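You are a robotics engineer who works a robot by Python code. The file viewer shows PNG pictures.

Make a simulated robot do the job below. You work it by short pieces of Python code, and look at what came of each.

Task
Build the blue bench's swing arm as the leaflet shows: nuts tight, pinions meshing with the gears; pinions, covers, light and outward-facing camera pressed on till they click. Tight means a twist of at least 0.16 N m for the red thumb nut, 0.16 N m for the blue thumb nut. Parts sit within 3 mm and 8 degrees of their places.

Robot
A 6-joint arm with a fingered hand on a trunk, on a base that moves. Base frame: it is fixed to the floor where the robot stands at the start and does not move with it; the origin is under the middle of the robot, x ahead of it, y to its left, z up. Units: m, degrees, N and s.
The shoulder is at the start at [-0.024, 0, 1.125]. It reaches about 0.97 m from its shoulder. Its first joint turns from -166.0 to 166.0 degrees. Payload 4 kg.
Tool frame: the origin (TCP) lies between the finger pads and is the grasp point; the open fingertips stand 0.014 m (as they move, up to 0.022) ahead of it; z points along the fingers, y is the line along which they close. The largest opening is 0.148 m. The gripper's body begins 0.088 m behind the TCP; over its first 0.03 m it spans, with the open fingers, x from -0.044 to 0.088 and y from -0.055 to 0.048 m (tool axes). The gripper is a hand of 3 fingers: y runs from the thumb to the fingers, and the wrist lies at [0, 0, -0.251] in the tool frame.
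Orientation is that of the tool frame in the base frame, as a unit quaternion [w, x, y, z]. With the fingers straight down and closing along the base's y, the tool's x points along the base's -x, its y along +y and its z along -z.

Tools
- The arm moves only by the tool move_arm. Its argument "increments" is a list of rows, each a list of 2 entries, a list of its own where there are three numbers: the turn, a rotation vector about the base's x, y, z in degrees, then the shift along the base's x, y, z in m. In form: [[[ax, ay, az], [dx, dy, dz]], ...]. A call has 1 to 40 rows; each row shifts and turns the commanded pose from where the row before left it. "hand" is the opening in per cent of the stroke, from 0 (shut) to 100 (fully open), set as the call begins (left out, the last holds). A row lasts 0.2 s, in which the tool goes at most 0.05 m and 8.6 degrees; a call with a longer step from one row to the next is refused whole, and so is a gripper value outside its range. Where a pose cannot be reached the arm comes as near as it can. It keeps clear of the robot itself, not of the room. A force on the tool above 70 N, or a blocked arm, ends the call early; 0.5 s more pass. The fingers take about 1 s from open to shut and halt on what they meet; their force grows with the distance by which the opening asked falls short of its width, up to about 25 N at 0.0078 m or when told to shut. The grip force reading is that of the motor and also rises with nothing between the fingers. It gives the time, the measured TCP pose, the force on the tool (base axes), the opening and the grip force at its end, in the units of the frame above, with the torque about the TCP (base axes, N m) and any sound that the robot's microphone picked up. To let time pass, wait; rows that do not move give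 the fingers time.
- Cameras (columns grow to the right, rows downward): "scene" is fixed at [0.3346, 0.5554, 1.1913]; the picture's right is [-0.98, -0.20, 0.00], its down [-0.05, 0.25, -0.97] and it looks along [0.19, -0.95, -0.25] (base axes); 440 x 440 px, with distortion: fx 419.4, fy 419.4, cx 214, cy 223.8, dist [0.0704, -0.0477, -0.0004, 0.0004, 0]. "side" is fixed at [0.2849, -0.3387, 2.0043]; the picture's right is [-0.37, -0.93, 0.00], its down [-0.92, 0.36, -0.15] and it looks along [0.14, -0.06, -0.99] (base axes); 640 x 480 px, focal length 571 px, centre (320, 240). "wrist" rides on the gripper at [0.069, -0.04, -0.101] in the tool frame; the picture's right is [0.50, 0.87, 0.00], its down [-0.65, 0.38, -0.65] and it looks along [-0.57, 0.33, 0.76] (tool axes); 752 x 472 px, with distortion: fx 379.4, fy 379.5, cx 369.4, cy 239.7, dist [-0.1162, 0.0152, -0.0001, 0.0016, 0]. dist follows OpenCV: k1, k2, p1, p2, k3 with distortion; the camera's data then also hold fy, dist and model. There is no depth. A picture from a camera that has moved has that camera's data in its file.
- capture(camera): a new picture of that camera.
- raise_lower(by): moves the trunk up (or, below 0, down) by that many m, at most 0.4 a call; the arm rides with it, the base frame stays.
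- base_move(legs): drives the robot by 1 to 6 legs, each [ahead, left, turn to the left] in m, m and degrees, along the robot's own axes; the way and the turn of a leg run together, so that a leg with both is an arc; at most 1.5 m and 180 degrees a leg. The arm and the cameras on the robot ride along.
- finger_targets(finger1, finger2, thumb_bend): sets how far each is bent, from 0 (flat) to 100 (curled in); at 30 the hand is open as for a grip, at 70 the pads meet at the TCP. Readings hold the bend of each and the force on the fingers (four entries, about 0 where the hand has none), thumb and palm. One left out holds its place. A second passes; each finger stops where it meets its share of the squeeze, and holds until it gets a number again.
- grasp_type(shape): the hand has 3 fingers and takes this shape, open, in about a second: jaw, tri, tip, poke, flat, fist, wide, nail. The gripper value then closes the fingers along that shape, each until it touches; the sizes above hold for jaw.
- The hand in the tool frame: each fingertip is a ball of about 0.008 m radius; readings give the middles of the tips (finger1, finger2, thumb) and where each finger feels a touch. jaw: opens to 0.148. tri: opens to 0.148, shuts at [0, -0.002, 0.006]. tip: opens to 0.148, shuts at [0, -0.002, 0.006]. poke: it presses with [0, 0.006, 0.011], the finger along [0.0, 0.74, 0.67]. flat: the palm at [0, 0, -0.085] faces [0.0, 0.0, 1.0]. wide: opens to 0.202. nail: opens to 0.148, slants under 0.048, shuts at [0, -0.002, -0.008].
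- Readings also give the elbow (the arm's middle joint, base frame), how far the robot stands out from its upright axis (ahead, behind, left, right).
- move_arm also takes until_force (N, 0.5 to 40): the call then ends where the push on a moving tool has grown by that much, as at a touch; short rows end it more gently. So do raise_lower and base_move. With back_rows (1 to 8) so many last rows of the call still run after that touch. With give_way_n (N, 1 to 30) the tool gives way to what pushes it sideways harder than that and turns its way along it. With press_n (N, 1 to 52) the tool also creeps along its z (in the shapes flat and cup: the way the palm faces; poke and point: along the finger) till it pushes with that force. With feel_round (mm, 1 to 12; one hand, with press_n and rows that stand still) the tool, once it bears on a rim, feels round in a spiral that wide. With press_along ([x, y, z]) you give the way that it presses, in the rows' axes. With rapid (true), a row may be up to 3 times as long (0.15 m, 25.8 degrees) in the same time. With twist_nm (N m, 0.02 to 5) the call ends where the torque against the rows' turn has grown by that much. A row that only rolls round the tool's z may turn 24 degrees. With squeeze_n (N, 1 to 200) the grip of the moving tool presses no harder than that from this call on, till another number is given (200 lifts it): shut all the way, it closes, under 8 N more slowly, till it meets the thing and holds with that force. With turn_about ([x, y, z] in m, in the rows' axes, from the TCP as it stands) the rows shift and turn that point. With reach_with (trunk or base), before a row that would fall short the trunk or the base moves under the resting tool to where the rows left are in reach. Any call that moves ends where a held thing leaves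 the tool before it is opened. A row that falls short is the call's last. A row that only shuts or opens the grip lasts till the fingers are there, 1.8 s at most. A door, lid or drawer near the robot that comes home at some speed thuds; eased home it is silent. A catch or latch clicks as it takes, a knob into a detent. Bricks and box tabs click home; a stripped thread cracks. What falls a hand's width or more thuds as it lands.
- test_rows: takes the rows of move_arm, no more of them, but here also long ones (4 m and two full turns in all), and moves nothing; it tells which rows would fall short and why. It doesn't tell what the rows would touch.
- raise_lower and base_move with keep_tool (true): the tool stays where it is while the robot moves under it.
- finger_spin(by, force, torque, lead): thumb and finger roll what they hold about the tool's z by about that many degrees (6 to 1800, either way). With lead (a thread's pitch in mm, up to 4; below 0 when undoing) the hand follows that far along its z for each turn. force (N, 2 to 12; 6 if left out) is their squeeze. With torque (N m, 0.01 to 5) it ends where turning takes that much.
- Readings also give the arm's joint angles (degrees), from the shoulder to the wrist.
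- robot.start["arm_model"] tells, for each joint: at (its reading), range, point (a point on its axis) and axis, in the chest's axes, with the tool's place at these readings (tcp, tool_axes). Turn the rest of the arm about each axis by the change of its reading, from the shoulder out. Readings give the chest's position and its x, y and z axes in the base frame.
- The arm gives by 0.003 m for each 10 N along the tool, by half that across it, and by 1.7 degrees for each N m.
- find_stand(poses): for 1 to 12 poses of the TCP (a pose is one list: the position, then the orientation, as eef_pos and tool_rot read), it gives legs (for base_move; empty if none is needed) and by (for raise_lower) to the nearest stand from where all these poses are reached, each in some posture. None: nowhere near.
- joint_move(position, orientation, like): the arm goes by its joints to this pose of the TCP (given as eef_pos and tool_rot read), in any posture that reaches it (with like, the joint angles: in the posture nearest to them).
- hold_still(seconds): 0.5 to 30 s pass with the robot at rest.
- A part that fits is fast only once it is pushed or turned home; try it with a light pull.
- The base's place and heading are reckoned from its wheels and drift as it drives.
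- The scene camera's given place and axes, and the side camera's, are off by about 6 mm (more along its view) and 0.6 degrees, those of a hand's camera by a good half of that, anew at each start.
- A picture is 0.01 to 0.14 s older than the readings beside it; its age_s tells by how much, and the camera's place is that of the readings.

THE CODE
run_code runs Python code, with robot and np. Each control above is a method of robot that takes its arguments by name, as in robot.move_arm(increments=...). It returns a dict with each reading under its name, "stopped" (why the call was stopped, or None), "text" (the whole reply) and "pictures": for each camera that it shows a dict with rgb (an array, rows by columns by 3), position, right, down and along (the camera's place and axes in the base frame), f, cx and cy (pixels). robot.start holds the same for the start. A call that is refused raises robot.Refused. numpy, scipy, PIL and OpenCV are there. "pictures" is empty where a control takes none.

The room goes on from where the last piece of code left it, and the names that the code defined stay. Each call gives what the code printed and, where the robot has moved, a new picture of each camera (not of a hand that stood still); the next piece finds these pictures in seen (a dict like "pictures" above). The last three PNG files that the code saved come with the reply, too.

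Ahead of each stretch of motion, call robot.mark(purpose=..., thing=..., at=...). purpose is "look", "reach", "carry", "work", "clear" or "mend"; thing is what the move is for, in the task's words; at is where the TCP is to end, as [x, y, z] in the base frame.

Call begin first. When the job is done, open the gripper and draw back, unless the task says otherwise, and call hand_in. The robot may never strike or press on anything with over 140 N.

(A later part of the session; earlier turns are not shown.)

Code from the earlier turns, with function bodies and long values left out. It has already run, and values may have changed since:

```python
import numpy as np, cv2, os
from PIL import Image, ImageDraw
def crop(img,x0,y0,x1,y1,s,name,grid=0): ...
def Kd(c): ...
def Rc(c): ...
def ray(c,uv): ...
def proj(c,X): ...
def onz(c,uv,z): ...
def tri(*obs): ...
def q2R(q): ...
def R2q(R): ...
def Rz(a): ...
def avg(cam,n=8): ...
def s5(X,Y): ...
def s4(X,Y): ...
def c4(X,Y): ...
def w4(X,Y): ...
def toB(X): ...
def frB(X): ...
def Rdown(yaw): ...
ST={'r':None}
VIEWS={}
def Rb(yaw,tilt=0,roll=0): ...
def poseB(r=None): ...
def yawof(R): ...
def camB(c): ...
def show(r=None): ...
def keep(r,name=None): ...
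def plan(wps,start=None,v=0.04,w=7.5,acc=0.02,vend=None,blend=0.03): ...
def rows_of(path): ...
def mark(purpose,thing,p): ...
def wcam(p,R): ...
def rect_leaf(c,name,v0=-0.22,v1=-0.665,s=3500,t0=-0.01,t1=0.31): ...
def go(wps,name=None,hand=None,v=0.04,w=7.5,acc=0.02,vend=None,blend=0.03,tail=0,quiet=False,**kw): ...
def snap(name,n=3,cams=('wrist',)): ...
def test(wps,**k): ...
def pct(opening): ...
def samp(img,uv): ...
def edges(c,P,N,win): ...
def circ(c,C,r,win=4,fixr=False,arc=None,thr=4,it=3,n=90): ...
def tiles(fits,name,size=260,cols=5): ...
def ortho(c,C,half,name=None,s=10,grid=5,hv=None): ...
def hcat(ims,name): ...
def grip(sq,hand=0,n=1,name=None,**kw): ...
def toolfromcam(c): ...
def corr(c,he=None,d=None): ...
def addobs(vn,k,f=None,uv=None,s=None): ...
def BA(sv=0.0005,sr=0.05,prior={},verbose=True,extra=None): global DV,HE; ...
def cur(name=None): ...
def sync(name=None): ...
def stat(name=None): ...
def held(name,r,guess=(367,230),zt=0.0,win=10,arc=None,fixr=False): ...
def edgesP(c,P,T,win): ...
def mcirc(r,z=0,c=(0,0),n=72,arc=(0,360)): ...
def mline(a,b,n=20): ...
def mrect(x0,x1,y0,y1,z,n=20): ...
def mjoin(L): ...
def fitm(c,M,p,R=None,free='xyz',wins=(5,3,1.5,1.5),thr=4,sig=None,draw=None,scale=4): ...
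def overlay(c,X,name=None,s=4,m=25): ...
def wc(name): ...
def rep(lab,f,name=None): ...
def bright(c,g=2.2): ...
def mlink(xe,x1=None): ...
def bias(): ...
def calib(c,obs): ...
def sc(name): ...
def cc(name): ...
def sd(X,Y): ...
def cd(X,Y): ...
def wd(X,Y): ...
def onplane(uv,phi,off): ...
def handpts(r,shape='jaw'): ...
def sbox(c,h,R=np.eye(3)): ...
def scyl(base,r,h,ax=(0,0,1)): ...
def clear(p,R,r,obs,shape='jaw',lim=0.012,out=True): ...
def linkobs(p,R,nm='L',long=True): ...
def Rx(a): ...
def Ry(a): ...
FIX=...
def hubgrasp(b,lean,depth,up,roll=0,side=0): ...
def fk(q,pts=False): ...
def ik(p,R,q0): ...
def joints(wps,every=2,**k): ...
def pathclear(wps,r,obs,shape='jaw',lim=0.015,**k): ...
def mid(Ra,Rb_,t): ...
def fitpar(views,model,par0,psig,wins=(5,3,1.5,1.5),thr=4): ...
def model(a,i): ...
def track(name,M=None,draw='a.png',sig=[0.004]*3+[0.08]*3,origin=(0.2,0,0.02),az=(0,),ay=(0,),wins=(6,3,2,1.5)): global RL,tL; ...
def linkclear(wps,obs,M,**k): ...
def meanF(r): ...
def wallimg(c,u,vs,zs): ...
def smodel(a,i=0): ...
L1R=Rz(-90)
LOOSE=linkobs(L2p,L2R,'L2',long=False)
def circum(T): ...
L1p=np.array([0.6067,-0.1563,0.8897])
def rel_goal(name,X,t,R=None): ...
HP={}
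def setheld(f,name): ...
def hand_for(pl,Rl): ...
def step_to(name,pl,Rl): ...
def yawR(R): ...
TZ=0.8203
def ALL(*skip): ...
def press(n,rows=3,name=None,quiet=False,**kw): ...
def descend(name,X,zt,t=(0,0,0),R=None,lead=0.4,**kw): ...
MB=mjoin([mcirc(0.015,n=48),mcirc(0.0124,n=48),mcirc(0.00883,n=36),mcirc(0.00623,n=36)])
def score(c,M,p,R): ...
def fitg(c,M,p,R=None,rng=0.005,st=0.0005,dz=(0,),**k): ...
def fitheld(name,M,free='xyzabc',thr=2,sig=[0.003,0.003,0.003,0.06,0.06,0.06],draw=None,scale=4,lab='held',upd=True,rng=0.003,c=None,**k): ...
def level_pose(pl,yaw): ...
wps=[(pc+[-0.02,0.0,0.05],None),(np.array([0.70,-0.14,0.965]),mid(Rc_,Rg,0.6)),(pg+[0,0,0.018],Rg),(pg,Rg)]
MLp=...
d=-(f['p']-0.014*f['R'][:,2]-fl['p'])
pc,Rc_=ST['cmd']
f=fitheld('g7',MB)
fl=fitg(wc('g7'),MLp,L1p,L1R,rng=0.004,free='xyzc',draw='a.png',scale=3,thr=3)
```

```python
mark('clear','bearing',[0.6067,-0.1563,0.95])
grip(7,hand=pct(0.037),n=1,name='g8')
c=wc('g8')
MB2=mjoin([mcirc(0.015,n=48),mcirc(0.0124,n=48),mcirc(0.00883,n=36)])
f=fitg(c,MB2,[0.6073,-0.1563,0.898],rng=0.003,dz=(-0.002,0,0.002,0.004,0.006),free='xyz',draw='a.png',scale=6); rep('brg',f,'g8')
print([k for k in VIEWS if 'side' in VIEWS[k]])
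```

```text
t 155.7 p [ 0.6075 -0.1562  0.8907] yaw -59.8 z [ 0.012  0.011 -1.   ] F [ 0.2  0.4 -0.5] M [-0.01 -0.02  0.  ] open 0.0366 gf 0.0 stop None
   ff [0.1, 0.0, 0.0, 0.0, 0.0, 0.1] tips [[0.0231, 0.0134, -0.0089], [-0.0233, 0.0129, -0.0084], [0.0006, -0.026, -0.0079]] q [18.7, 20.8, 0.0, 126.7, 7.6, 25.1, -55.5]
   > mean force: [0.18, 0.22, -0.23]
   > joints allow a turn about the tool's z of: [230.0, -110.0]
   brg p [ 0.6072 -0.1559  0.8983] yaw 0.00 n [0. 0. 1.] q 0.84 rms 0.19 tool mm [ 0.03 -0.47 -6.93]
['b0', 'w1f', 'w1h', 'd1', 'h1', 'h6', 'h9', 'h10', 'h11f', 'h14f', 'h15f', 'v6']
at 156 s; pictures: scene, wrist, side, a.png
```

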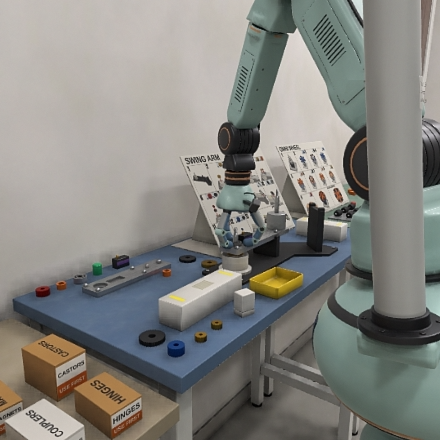

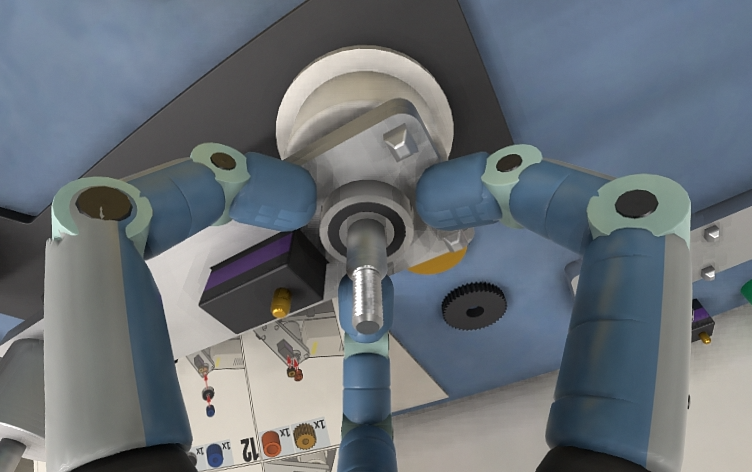

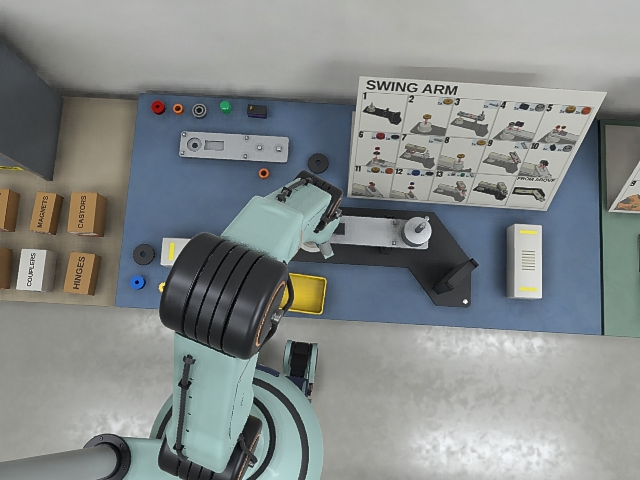

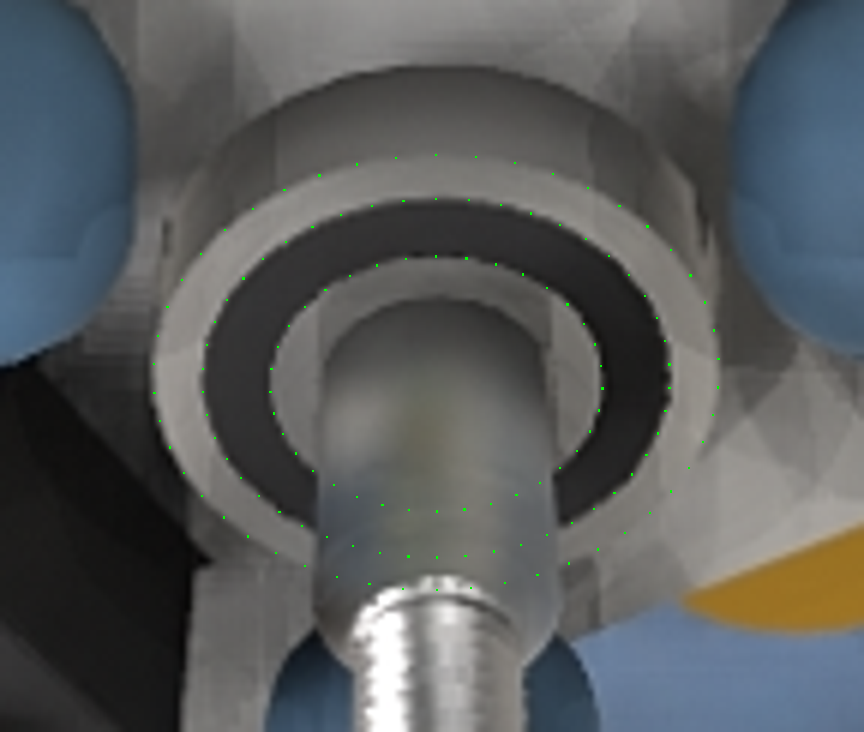

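```python
FIX['brgA']=scyl([0.6067,-0.1563,0.8837],0.015,0.014); LOOSE.pop('brg2')
snap('g8',4,('wrist','side','scene'))
ims=[]
for k in ['b0','h10','h11f','h15f']:
    ims.append(ortho(sc(k),[0.51,0.10,0.8303],0.075,None,s=3,grid=20,hv=0.13))
out=Image.new('RGB',(2*ims[0].width,2*ims[0].height))
for i,im in enumerate(ims): out.paste(im,((i%2)*im.width,(i//2)*im.height))
out.save('a.png')
crop(VIEWS['g8']['scene']['rgb'],130,260,270,370,8,'b.png',grid=10)
```

```text
at 156 s; pictures: a.png, b.png
```

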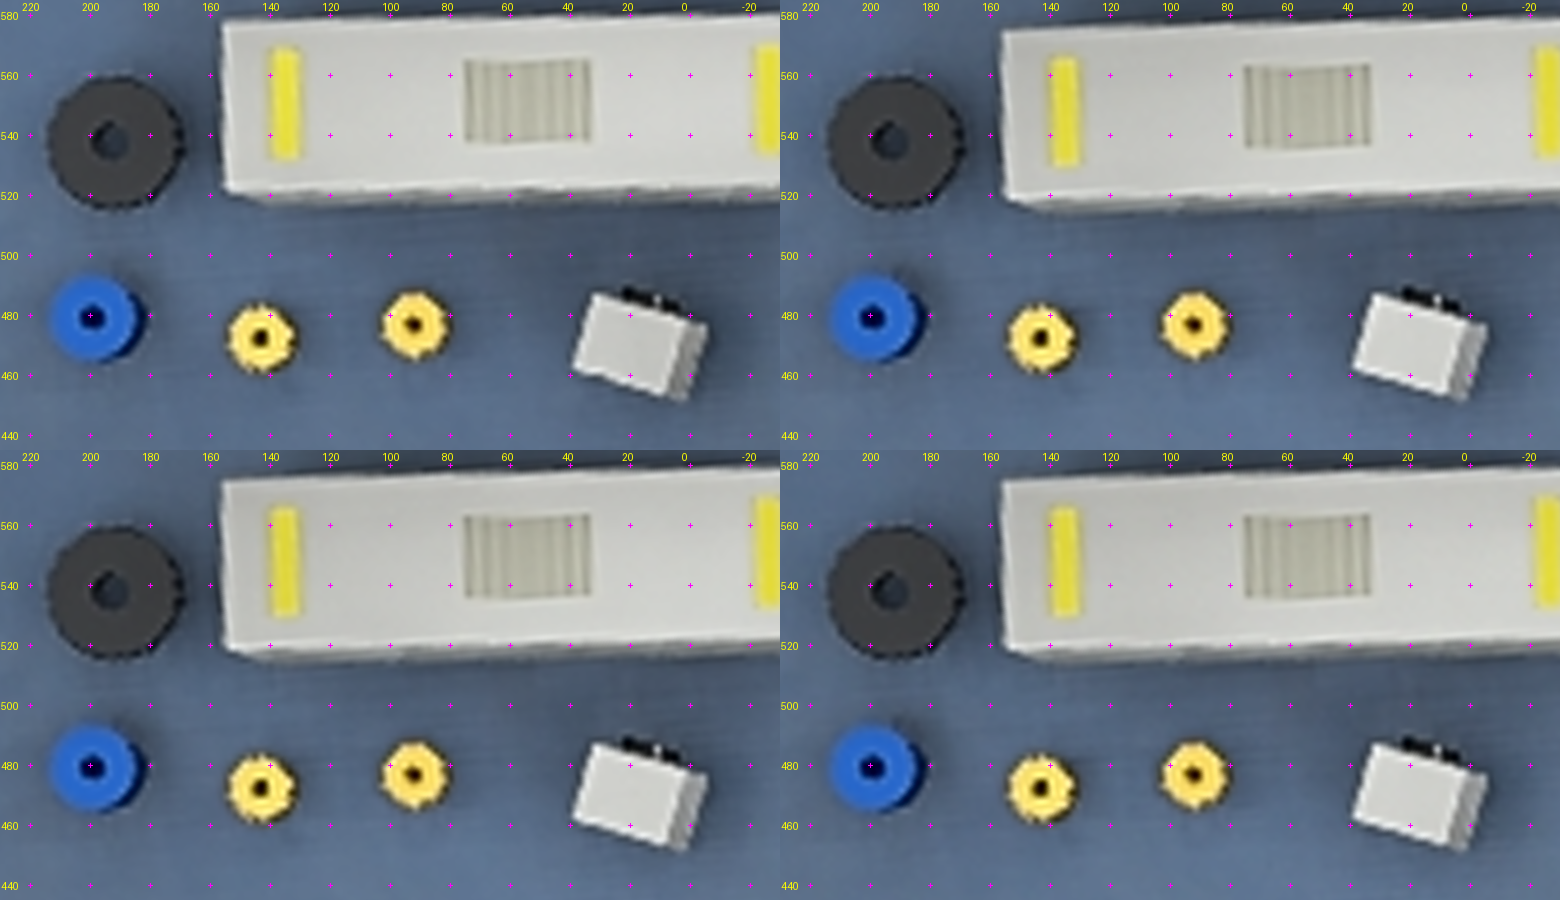

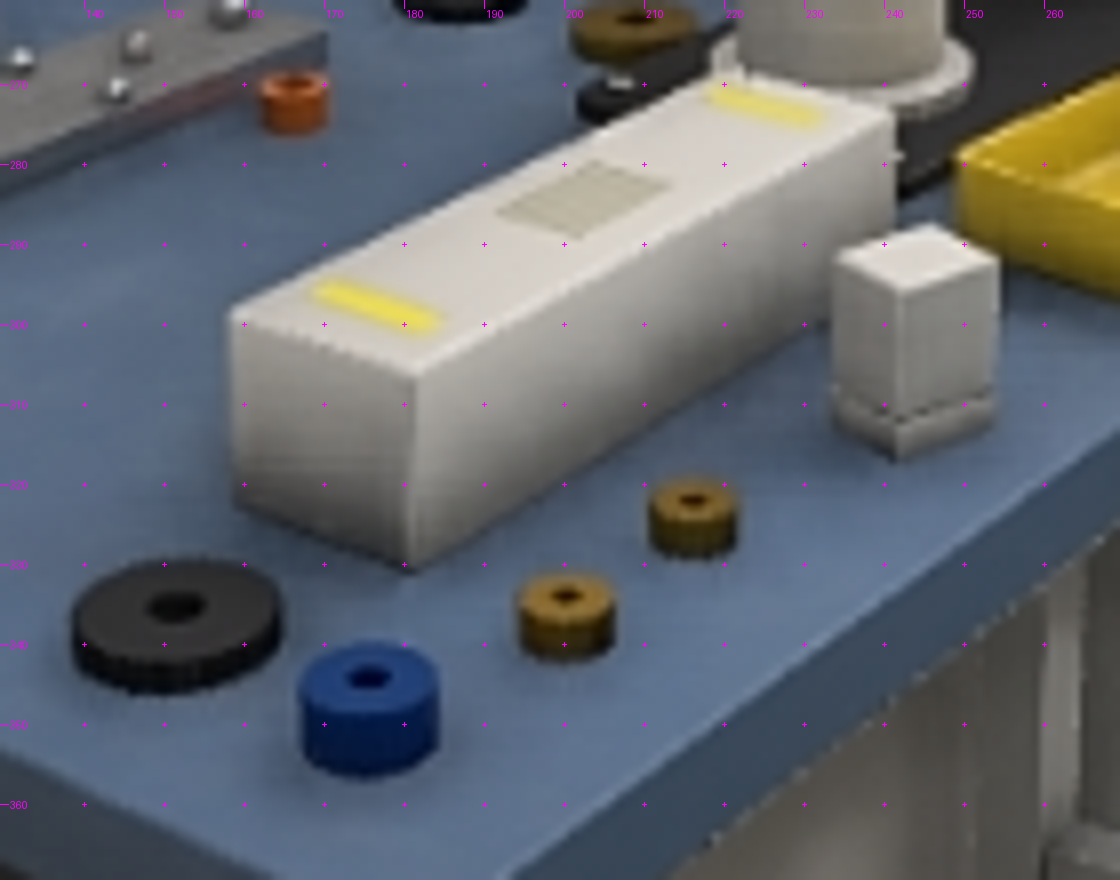

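```python
LOOSE['cover']=sbox([0.545,0.045,TZ+0.022],[0.028,0.099,0.022],Rz(1.2))
LOOSE['pin1']=scyl([0.4725,0.1435,TZ],0.011,0.011); LOOSE['pin2']=scyl([0.477,0.092,TZ],0.011,0.011); LOOSE['blue']=scyl([0.4785,0.198,TZ],0.014,0.014)
LOOSE['camP']=sbox([0.467,0.012,TZ+0.02],[0.013,0.016,0.02],Rz(-16))
def yawscan(xy,zt,r,shape,skip,yaws,tilt=0):
    for y in yaws:
        res=clear(np.array([xy[0],xy[1],zt]),Rb(y,tilt),r,ALL('bench',*skip),shape,out=False); s=sorted(res.items(),key=lambda t:t[1][0])[:3]
        print('  ',y,' '.join('%s:%s %.1f'%(k,l,d*1000) for k,(d,l) in s))
for nm,xy in(('pin1',(0.4725,0.1435)),('pin2',(0.477,0.092))):
    for sh,zt in(('nail',0.821),('jaw',0.835)):
        print(nm,sh); yawscan(xy,zt,0.022,sh,[nm],range(-120,-59,10))
print('place'); yawscan((0.6067,-0.1883),0.9095,0.022,'nail',['servo1','servo1s'],range(-150,-89,10))
```

```text
pin1 nail
   -120 pin2:f2dist -5.8 gearA:f1dist 9.2 cover:f1dist 11.8
   -110 pin2:f2dist -5.8 gearA:f1dist 8.4 blue:f1dist 14.5
   -100 pin2:f2dist -4.3 blue:f1dist 7.0 gearA:f1dist 10.1
   -90 blue:f1dist -0.5 cover:f2mid 1.6 pin2:f2dist 2.2
   -80 cover:f2mid -7.4 blue:f1dist -7.3 pin2:f2dist 9.6
   -70 cover:f2mid -11.4 blue:f1dist -8.8 pin2:f2dist 16.1
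   -60 cover:f2mid -15.7 blue:f1dist -8.8 pin2:f2dist 21.9
pin1 jaw
   -120 pin2:f2dist 0.7 cover:f1dist 11.9 gearA:f1dist 17.1
   -110 pin2:f2dist 0.7 blue:f1dist 15.2 gearA:f1dist 16.5
   -100 pin2:f2dist 2.8 blue:f1dist 9.4 cover:f2mid 16.3
   -90 blue:f1dist 3.9 pin2:f2dist 6.6 cover:f2mid 8.7
   -80 blue:f1dist 0.0 cover:f2mid 2.4 pin2:f2dist 11.6
   -70 cover:f2mid -3.4 blue:f1dist -1.5 pin2:f2dist 17.0
   -60 cover:f2mid -6.9 blue:f1dist -1.3 pin2:f2dist 22.0
pin2 nail
   -120 cover:f1mid -18.4 camP:f2mid -5.5 pin1:thdist 21.9
   -110 cover:f1mid -15.7 camP:f2mid -2.0 pin1:f1dist 21.8
   -100 cover:f1mid -11.4 camP:f2mid 6.8 pin1:f1dist 16.1
   -90 cover:f1mid -3.7 pin1:f1dist 9.5 camP:f2mid 17.4
   -80 cover:f2mid -10.8 pin1:f1dist 2.2 camP:f2mid 28.1
   -70 cover:f2mid -14.3 pin1:f1dist -4.3 blue:f1mid 32.6
   -60 cover:f2mid -17.3 pin1:f1dist -5.8 blue:f1mid 31.2
pin2 jaw
   -120 cover:f1mid -11.3 camP:f2mid 8.0 pin1:thdist 22.2
   -110 cover:f1mid -6.8 camP:f2mid 10.4 pin1:f1dist 22.0
   -100 cover:f1mid -2.4 camP:f2mid 14.8 pin1:f1dist 17.0
   -90 cover:f1mid 4.2 pin1:f1dist 11.5 camP:f2mid 21.8
   -80 cover:f2mid -0.9 pin1:f1dist 6.6 camP:f2mid 30.1
   -70 cover:f2mid -6.0 pin1:f1dist 2.8 camP:f2mid 38.4
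   -60 cover:f2mid -10.3 pin1:f1dist 0.7 camP:thmid 34.4
place
   -150 sh1:thdist 1.3 brgA:thtip 11.7 L1plate:f1tip 19.6
   -140 sh1:thdist 6.5 brgA:thtip 12.4 L1plate:f1tip 19.6
   -130 sh1:thtip 10.9 brgA:thtip 13.8 L1plate:f1tip 19.6
   -120 sh1:f1tip 14.4 brgA:f1tip 15.7 L1plate:f1tip 19.6
   -110 sh1:f1tip 10.4 brgA:f1tip 13.8 L1plate:f1tip 19.6
   -100 sh1:f1dist 6.0 brgA:f1tip 12.4 L1plate:f1tip 19.6
   -90 sh1:f1dist 0.8 brgA:f1tip 11.7 L1plate:f1tip 19.6
at 156 s; pictures: none, as the robot has not moved
```

```python
pc,Rc_=sync('g8')
top=np.array([0.600,-0.140,0.962])
wps1=[(pc+[0,0,0.045],None),(top,Rb(-66))]
pathclear(wps1,0.0265,ALL(),'nail',lim=0.015)
sv=ST['cmd']; ST['cmd']=(top,Rb(-66))
hov=np.array([0.4725,0.1435,0.868])
wps2=[(np.array([0.475,0.125,0.925]),Rb(-93)),(hov+[0,0,0.02],Rb(-94)),(hov,Rb(-94))]
pathclear(wps2,0.022,ALL(),lim=0.03); ST['cmd']=sv
test(wps1+wps2+[(hov-[0,0,0.034],None)])
joints(wps1+wps2+[(hov-[0,0,0.034],None)],every=4)
```

```text
path L1plate thtip 1.1 [ 0.608 -0.156  0.891]
   path brgA thtip 2.9 [ 0.608 -0.156  0.891]
   path servo1 thtip 7.1 [ 0.608 -0.156  0.891]
   path sh1 f1tip 12.4 [ 0.608 -0.156  0.891]
   path sh1 f2tip 15.6 [ 0.597 -0.135  0.961]
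   path cover f2dist 18.9 [0.472 0.144 0.868]
   path pin1 f2tip 24.7 [0.472 0.144 0.868]
   path blue f1tip 27.1 [0.472 0.144 0.868]
   path pin2 f2tip 28.5 [0.472 0.144 0.868]
14 every row is in reach
fingertips at the last pose, as now bent (base frame): [[0.511, -0.055, 0.843], [0.489, -0.096, 0.843], [0.466, -0.057, 0.842]]
0 [ 0.608 -0.156  0.891] [ 18.  21.   0. 127.   7.  25. -55.] [array([ 0.43, -0.09,  1.44]), array([ 0.61, -0.16,  1.14])]
4 [ 0.579 -0.095  0.956] [ 10.   7.   0. 132.   2.  33. -31.] [array([ 0.36, -0.05,  1.48]), array([ 0.58, -0.1 ,  1.21])]
8 [0.512 0.046 0.936] [-17.   4.   0. 144.  -5.  25.  17.] [array([ 0.34, -0.02,  1.48]), array([0.51, 0.05, 1.19])]
12 [0.473 0.144 0.866] [-37.  19.   0. 143. -22.  12.  62.] [array([0.4 , 0.06, 1.45]), array([0.47, 0.14, 1.12])]
14 [0.472 0.144 0.834] [-36.  25.   0. 143. -38.   7.  78.] [array([0.43, 0.08, 1.42]), array([0.47, 0.14, 1.08])]
at 156 s; pictures: scene, wrist, side
```

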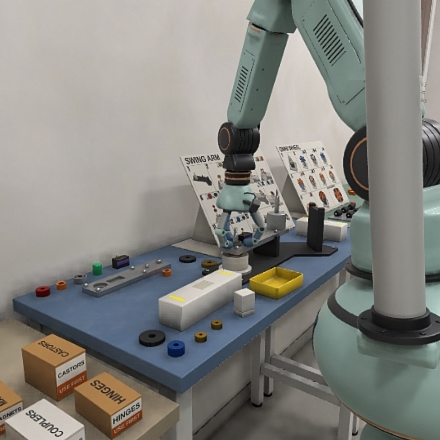

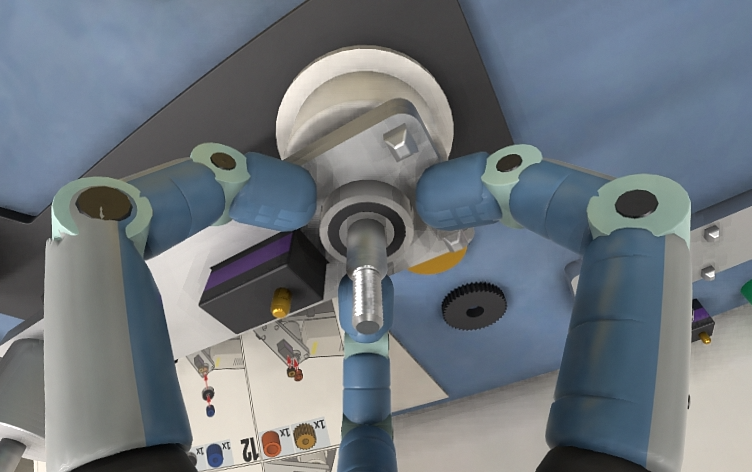

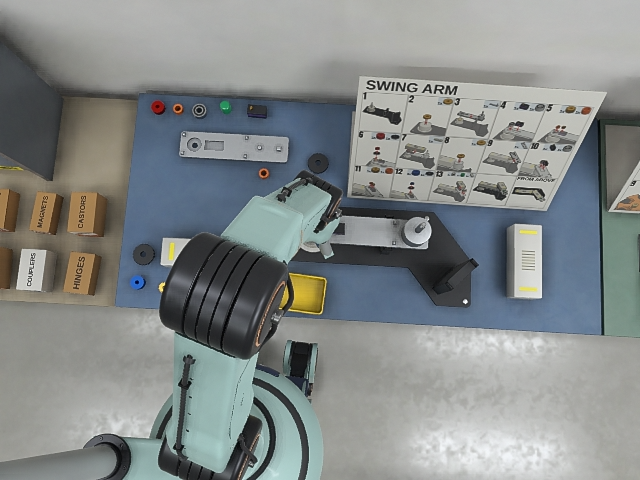

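```python
go(wps1,v=0.03,acc=0.015,blend=0.015,quiet=True)
mark('reach','pinion',[0.4725,0.1435,0.835])
r=robot.grasp_type(shape='tip'); keep(r); show(r)
go(wps2,'p1',hand=pct(0.029),v=0.045,acc=0.02,blend=0.04)
c=wc('p1'); Image.fromarray(c['rgb']).resize((1504,944),Image.BICUBIC).save('a.png')
```

```text
t 158.1 p [ 0.5998 -0.1409  0.9616] yaw -65.9 z [ 0.005 -0.004 -1.   ] F [-0.1 -0.3  0. ] M [-0.02  0.05  0.02] open 0.1448 gf 0.0 stop None
   ff [0.0, 0.0, 0.0, 0.0, 0.0, 0.0] tips [[0.0696, 0.0398, 0.0071], [-0.0697, 0.0401, 0.0066], [-0.0002, -0.0812, 0.0062]] q [16.6, 10.0, 0.0, 127.1, 3.5, 35.3, -43.3]
t 160.8 p [0.4725 0.1432 0.8665] yaw -94.1 z [ 0.001 -0.003 -1.   ] F [ 0.3  0.  -0.5] M [ 0.03 -0.03  0.02] open 0.0304 gf 6.3 stop None
   ff [0.0, 0.1, 0.0, 0.1, 0.0, 0.0] tips [[0.0175, 0.0105, 0.0051], [-0.0183, 0.0106, 0.0056], [0.0, -0.0251, 0.0057]] q [-37.2, 19.1, 0.0, 143.3, -22.8, 12.5, 63.5]
   > joints allow a turn about the tool's z of: [110.0, -240.0]
   read-cmd mm [-0.  -0.3 -1.5]
at 161 s; pictures: scene, wrist, side, a.png
```

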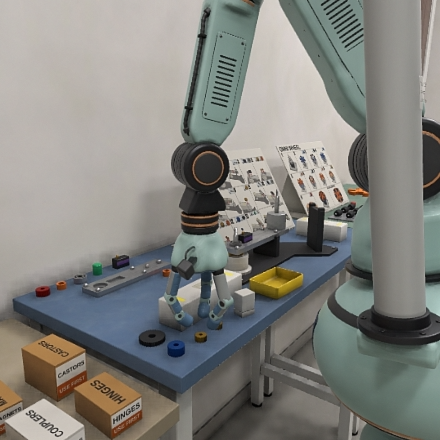

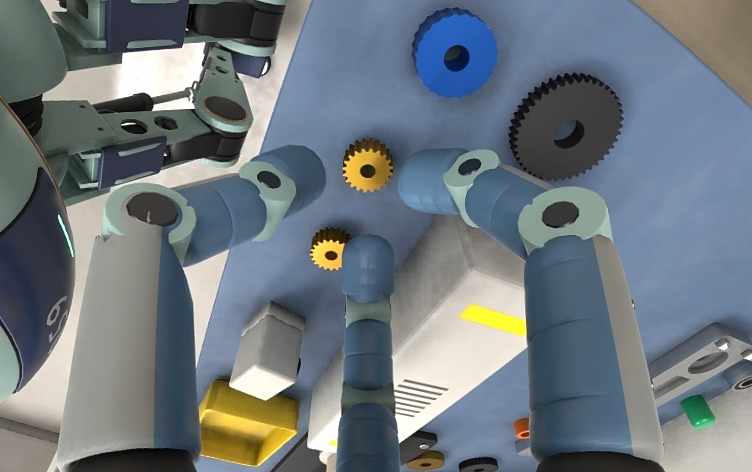

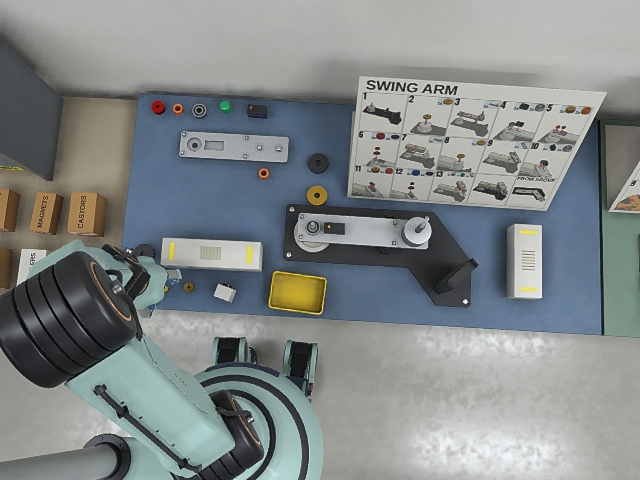

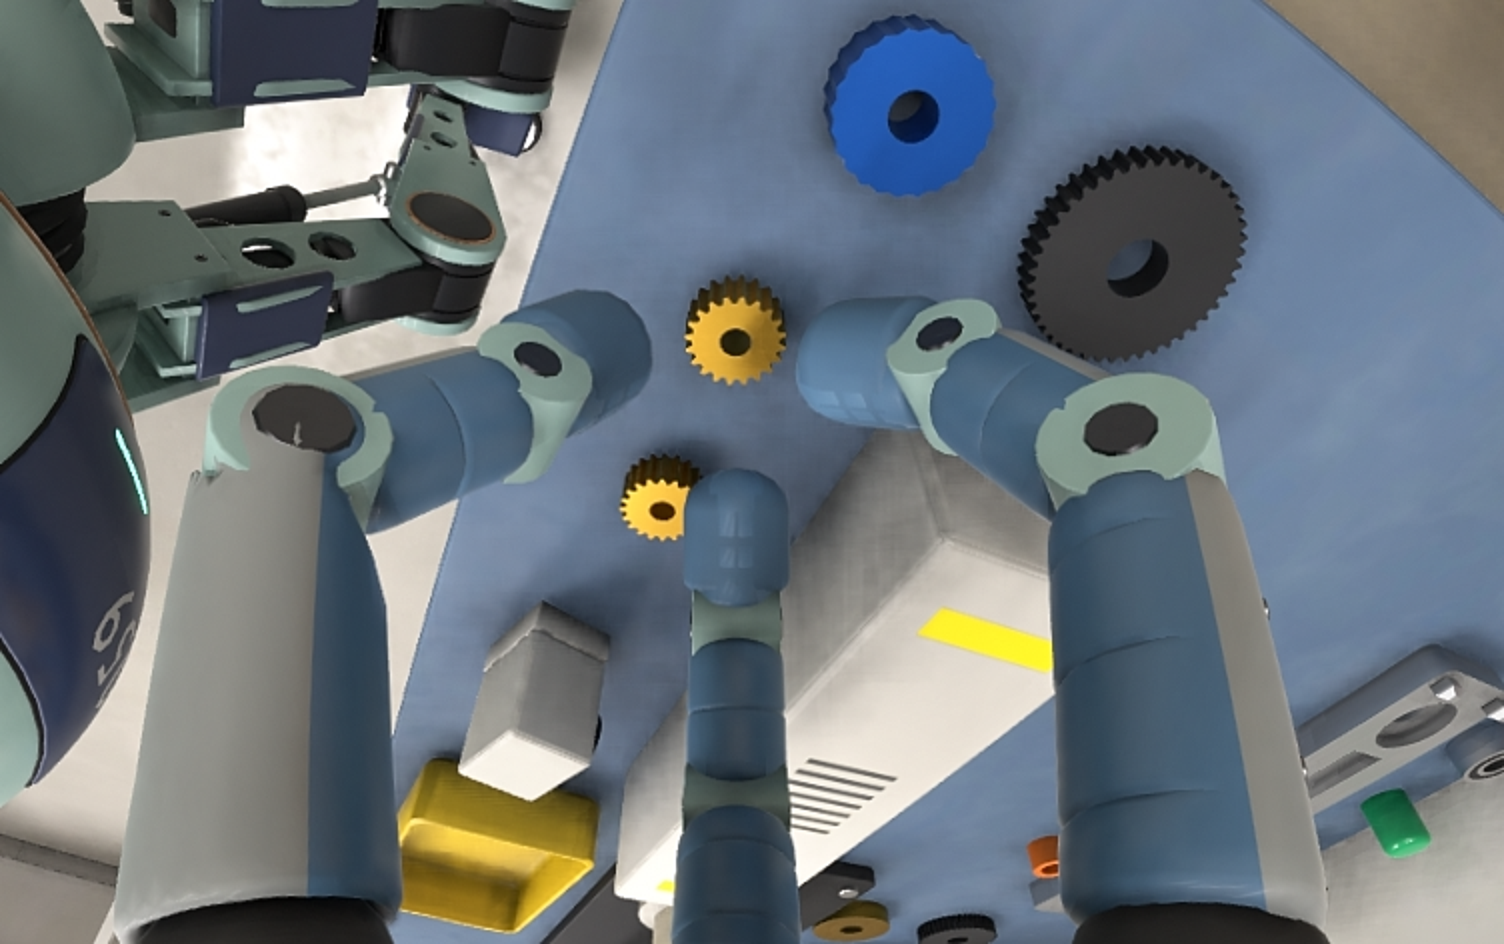

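```python
c=wc('p1'); stat('p1')
zt=TZ+0.010
F={}
for nm,uv,z,r_ in(('pin1',(367.5,171),zt,0.0032),('pin2',(331,255.5),zt,0.0032),('blue',(456.5,58),TZ+0.014,0.0042),('gearA',(568.5,134),TZ+0.008,0.0062)):
    F[nm]=circ(c,onz(c,uv,z),r_,win=2.5); print(nm,F[nm]['C'],F[nm]['r'],F[nm]['q'])
ims=[ortho(c,F['pin1']['C'],0.016,None,s=16,grid=0),ortho(c,F['blue']['C'],0.02,None,s=12.8,grid=0),ortho(c,F['gearA']['C'],0.027,None,s=9.5,grid=0)]
hcat(ims,'a.png')
def polar(c,C,r0,r1,n=720,m=40):
    a=np.linspace(0,2*np.pi,n,endpoint=False); rr=np.linspace(r0,r1,m)
    X=np.stack([C[0]+rr[:,None]*np.cos(a),C[1]+rr[:,None]*np.sin(a),np.full((m,n),C[2])],-1).reshape(-1,3)
    return samp(c['rgb'],proj(c,X).reshape(m,n,2))
for nm,r0,r1 in(('pin1',0.0085,0.0105),('gearA',0.0208,0.0226),('blue',0.0132,0.0143)):
    G=polar(c,F[nm]['C'],r0,r1).mean((0,2)); S=np.abs(np.fft.rfft(G-G.mean())); k=np.argsort(S[10:80])[::-1][:4]+10; print(nm,k,S[k].round(0))
im=[Image.fromarray(np.clip(polar(c,F[nm]['C'],r0,r1,1440,100),0,255).astype(np.uint8)) for nm,r0,r1 in(('pin1',0.007,0.012),('gearA',0.019,0.024),('blue',0.011,0.016))]
out=Image.new('RGB',(1440,300))
for i,x in enumerate(im): out.paste(x,(0,100*i))
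out.save('b.png')
print('cover corner',onz(c,(435,215),TZ),onz(c,(470.5,269.5),TZ+0.044))
```

```text
cam-pose [0.4747 0.1446 0.8664] yaw -94.06 z [ 0.002  -0.0027 -1.    ]
pin1 [0.4756 0.1426 0.8303] 0.00319862547193427 1.0
pin2 [0.4801 0.092  0.8303] 0.0031426575460927276 1.0
blue [0.4822 0.1968 0.8343] 0.004313140320217857 1.0
gearA [0.5408 0.1927 0.8283] 0.00629793465776739 0.9666666666666667
pin1 [20 19 21 40] [12162.  5226.  3615.  1204.]
gearA [43 45 42 44] [5184. 3864. 1874. 1152.]
blue [23 25 24 22] [1190. 1046. 1035.  724.]
cover corner [0.5183 0.1294 0.8203] [0.5214 0.139  0.8643]
at 161 s; pictures: a.png, b.png
```

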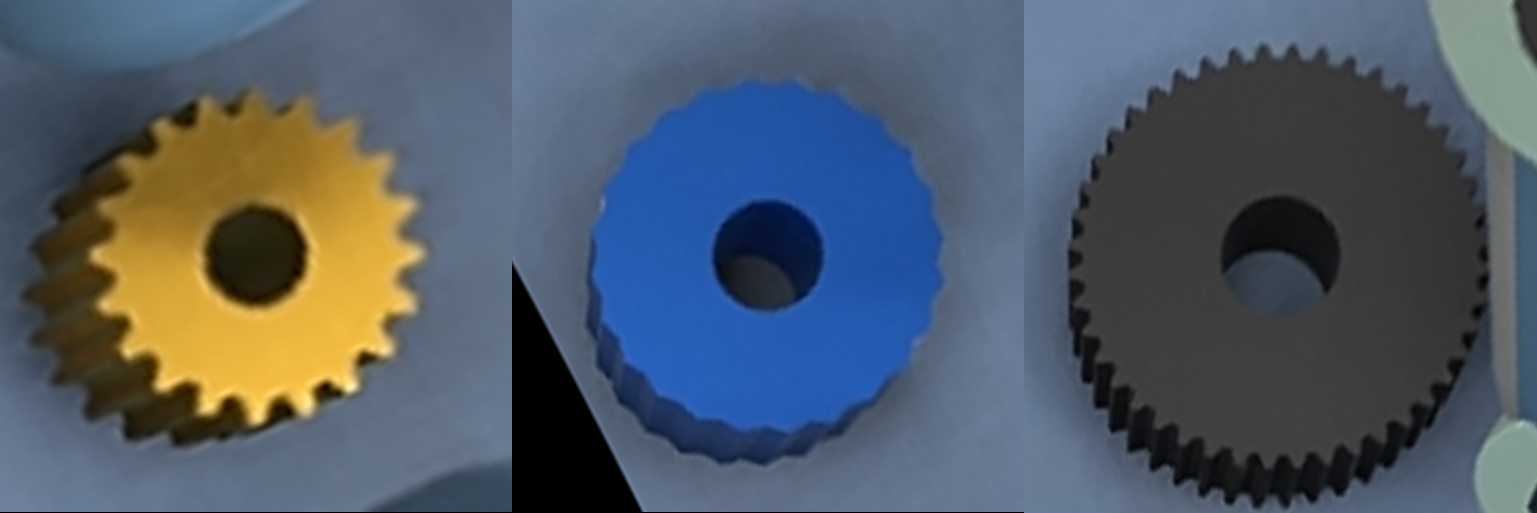

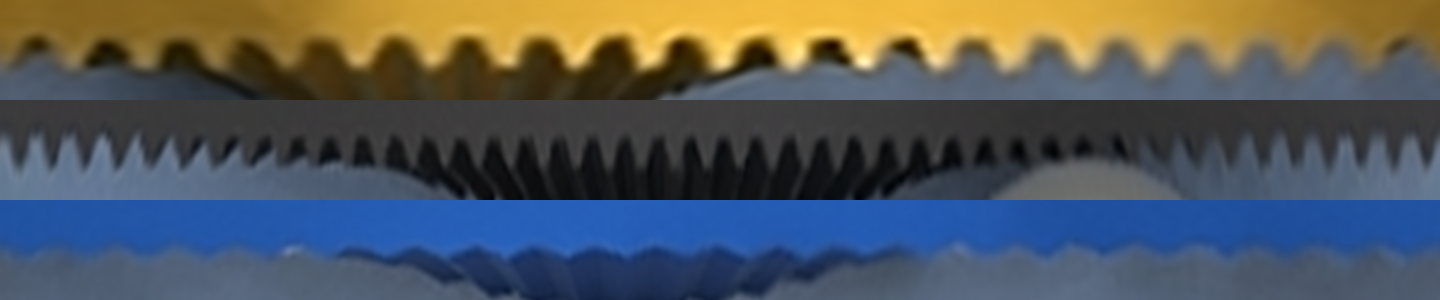

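```python
def mgear(N,r0,r1,z=0,per=6,arc=None,wr=0.36,wt=0.11):
    L=[];pt=2*np.pi/N
    for i in range(N):
        a=i*pt
        if arc is not None and not(abs((np.degrees(a)-arc[0]+180)%360-180)<=arc[1]): continue
        q=lambda r,t:(r*np.cos(a+t*pt),r*np.sin(a+t*pt),z)
        for A,B_,n in((q(r0,-wr),q(r1,-wt),2),(q(r1,wt),q(r0,wr),2),(q(r1,-wt),q(r1,wt),1),(q(r0,wr),q(r0,1-wr),1)):
            A=np.array(A);B_=np.array(B_);t=np.array([0.35,0.65] if n==2 else [0.5])[:,None]
            L.append((A+t*(B_-A),np.tile((B_-A)/np.linalg.norm(B_-A),(n,1))))
    return mjoin(L)
MP=mjoin([mgear(20,0.0088,0.0106),mcirc(0.0032,n=30)])
MG=mjoin([mgear(44,0.0208,0.0226),mcirc(0.00625,n=48)])
def fitgear(c,M,N,p,R=np.eye(3),free='xyzc',rng=0.0015,dz=(0,),**k):
    g=np.arange(-rng,rng+1e-9,0.0005)
    best=max(((score(c,M,np.array(p)+[a,b,z],R@Rz(t)),a,b,z,t) for a in g for b in g for z in dz for t in np.arange(-0.5,0.5,0.125)*360/N))
    k.setdefault('wins',(1.5,1.2,1.2)); return fitm(c,M,np.array(p)+best[1:4],R@Rz(best[4]),free=free,**k)
f=fitgear(c,MP,20,F['pin1']['C'],free='xyc',draw='a.png',scale=10); rep('pin1',f)
az=np.degrees(np.arctan2(*(c['position']-f['p'])[[1,0]]))-yawR(f['R'])
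print([(h,round(float(score(c,mgear(20,0.0088,0.0106,z=-h/1000,arc=(az,50)),f['p'],f['R'])),2)) for h in np.arange(7,13,0.5)])
LOOSE['pin2']=scyl([*F['pin2']['C'][:2],TZ],0.0106,0.010); LOOSE['blue']=scyl([*F['blue']['C'][:2],TZ],0.0138,0.014); LOOSE['gearA']=scyl([*F['gearA']['C'][:2],TZ],0.0226,0.008)
LOOSE['cover']=sbox([0.549,0.042,TZ+0.022],[0.028,0.099,0.022],Rz(1.2))
yawscan(f['p'],0.8345,0.022,'jaw',['pin1'],(-98,-96,-94,-92))
```

```text
pin1 p [0.4756 0.1426 0.8303] yaw 0.18 n [0. 0. 1.] q 0.99 rms 0.23
[(np.float64(7.0), 3.55), (np.float64(7.5), 3.87), (np.float64(8.0), 4.51), (np.float64(8.5), 5.31), (np.float64(9.0), 6.07), (np.float64(9.5), 6.6), (np.float64(10.0), 6.69), (np.float64(10.5), 6.37), (np.float64(11.0), 5.68), (np.float64(11.5), 4.76), (np.float64(12.0), 3.78), (np.float64(12.5), 3.33)]
   -98 pin2:f2dist 3.3 blue:f1dist 7.7 cover:f2mid 15.3
   -96 pin2:f2dist 4.0 blue:f1dist 6.5 cover:f2mid 13.7
   -94 pin2:f2dist 4.8 blue:f1dist 5.4 cover:f2mid 12.1
   -92 blue:f1dist 4.4 pin2:f2dist 5.6 cover:f2mid 10.6
at 161 s; pictures: a.png
```

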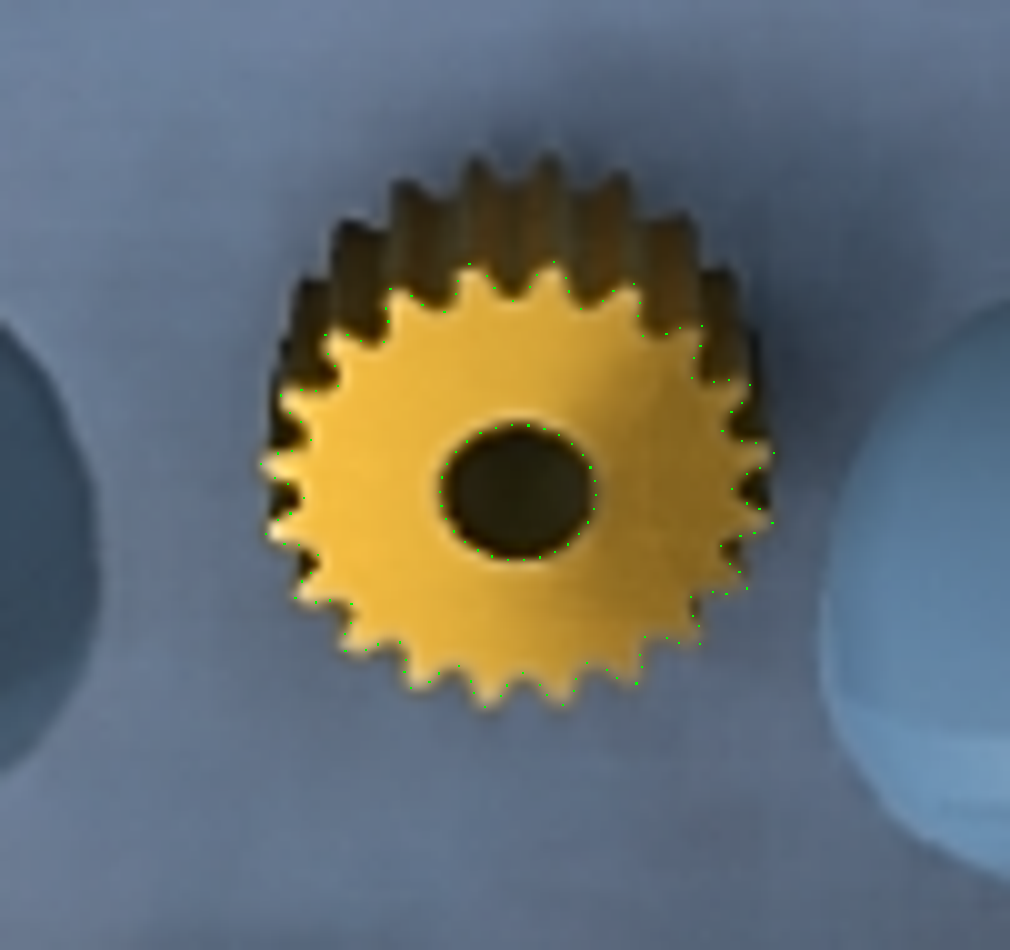

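```python
fp=f
wps=descend('p1',fp['p'],0.8335,t=(0,-0.0005,0.006))
go(wps,'p2',v=0.006,acc=0.005,vend=0.001,blend=0.008,until_force=3)
f=fitgear(wc('p2'),MP,20,fp['p'],rng=0.003,dz=(-0.002,-0.001,0,0.001,0.002),draw='a.png',scale=8); rep('pin',f,'p2'); setheld(f,'p2')
```

```text
t 163.3 p [0.4734 0.1426 0.8347] yaw -94.0 z [ 0.002 -0.001 -1.   ] F [-0.2  0.   0.6] M [ 0.    0.01 -0.01] open 0.0294 gf 0.0 stop stopped in row 8: the force on the tool changed by as much as was asked; the commanded pose now lies on the row's line, as far along as the tool got
   ff [0.4, 0.0, 0.0, 0.0, 0.4, 0.1] tips [[0.0187, 0.0115, 0.0061], [-0.0199, 0.0114, 0.0048], [-0.0004, -0.022, 0.0059]] q [-36.2, 25.1, 0.0, 143.1, -39.7, 7.3, 79.6]
   > touch: [[0.0198, 0.007, 0.016], -, [0.0021, -0.0245, 0.015]]
   > joints allow a turn about the tool's z of: [100.0, -250.0]
   > stopped in row 8: the force on the tool changed by as much as was asked; the commanded pose now lies on the row's line, as far along as the tool got
   read-cmd mm [0. 0. 0.]
   pin p [0.4744 0.1422 0.8293] yaw 0.24 n [0. 0. 1.] q 1.00 rms 0.22 tool mm [ 0.72 -0.1   4.99]
at 163 s; pictures: scene, wrist, side, a.png
```

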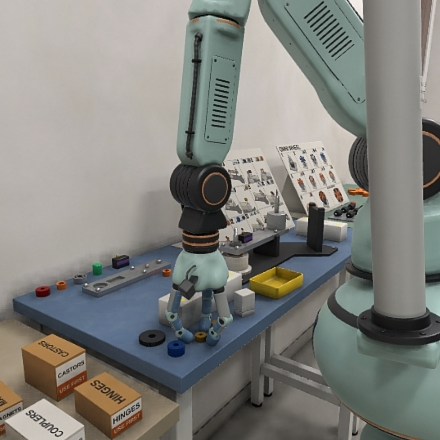

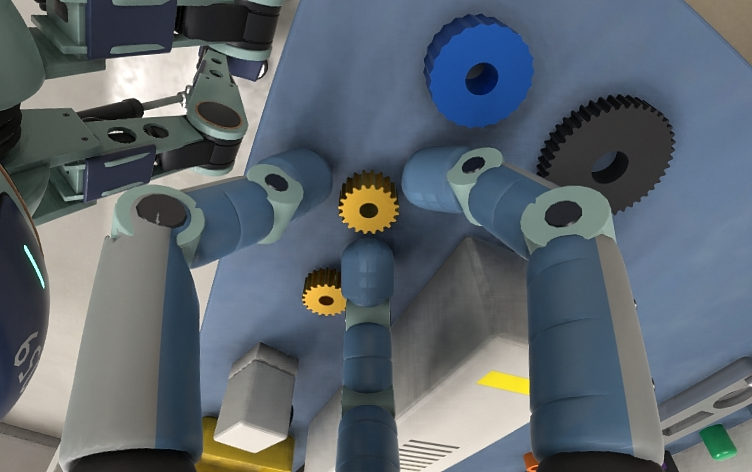

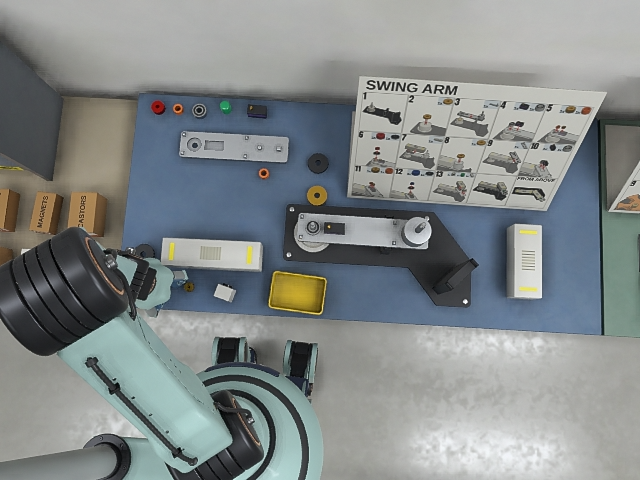

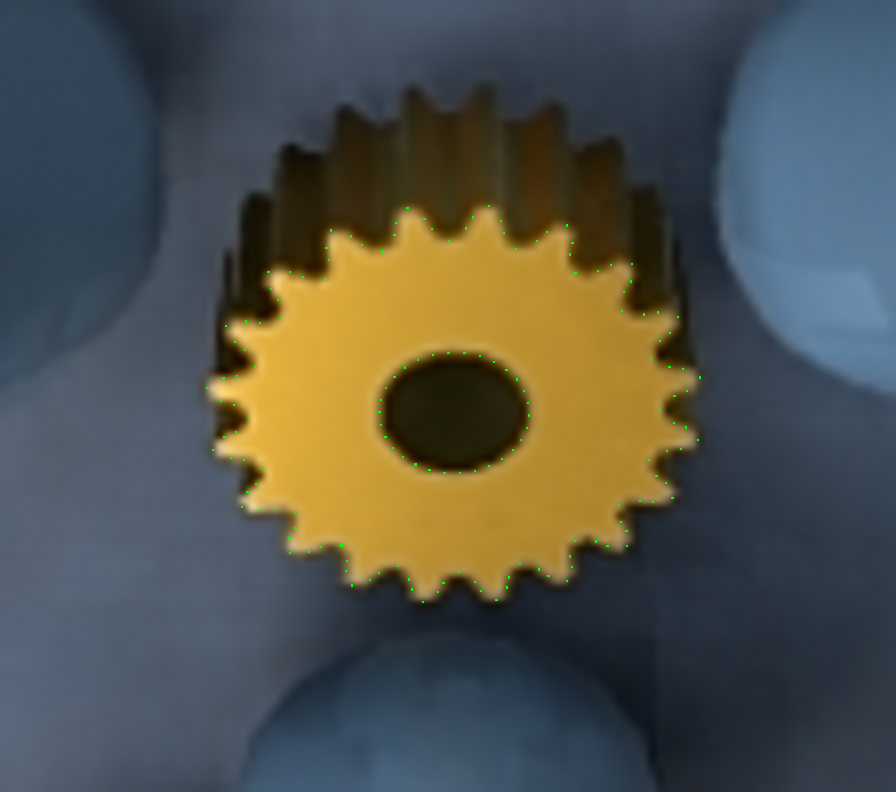

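```python
press(4,3,quiet=True)
press(4,5,'p3',hand=0,squeeze_n=6)
def heldgear(name,M,N,draw=None,scale=8,rng=0.0015,dz=(-0.001,0,0.001),free='xyzabc'):
    p,R=cur(name); f=fitgear(wc(name),M,N,p+R@HP['t'],R@HP['R'],free=free,rng=rng,dz=dz,draw=draw,scale=scale,sig=([0.003]*3+[0.06,0.06,0.2]) if len(free)==6 else None); rep('held',f,name); setheld(f,name); return f
f=heldgear('p3',MP,20,'a.png')
```

```text
t 165.2 p [0.4736 0.1421 0.834 ] yaw -94.0 z [ 0.001 -0.003 -1.   ] F [-0.6 -0.1  0.2] M [ 0.   -0.03 -0.02] open 0.0235 gf 5.7 stop stopped in row 1: the held thing left the tool; the commanded pose is now the measured one
   ff [2.5, 2.3, 0.0, 0.0, 1.8, 0.0] tips [[0.0124, 0.0072, 0.0043], [-0.0131, 0.0065, 0.0046], [0.001, -0.0166, 0.0044]] q [-36.2, 25.4, 0.0, 143.0, -41.0, 7.2, 80.9]
   > touch: [[0.0076, 0.0037, 0.0047], [-0.0062, 0.0049, 0.0034], [0.0012, -0.0106, 0.0033]]
   > joints allow a turn about the tool's z of: [90.0, -260.0]
   > stopped in row 1: the held thing left the tool; the commanded pose is now the measured one
   held p [0.4731 0.1432 0.8303] yaw 0.73 n [-0.005  0.001  1.   ] q 0.69 rms 0.24 tool mm [ 0.39 -1.03  3.77]
at 165 s; pictures: scene, wrist, side, a.png
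```

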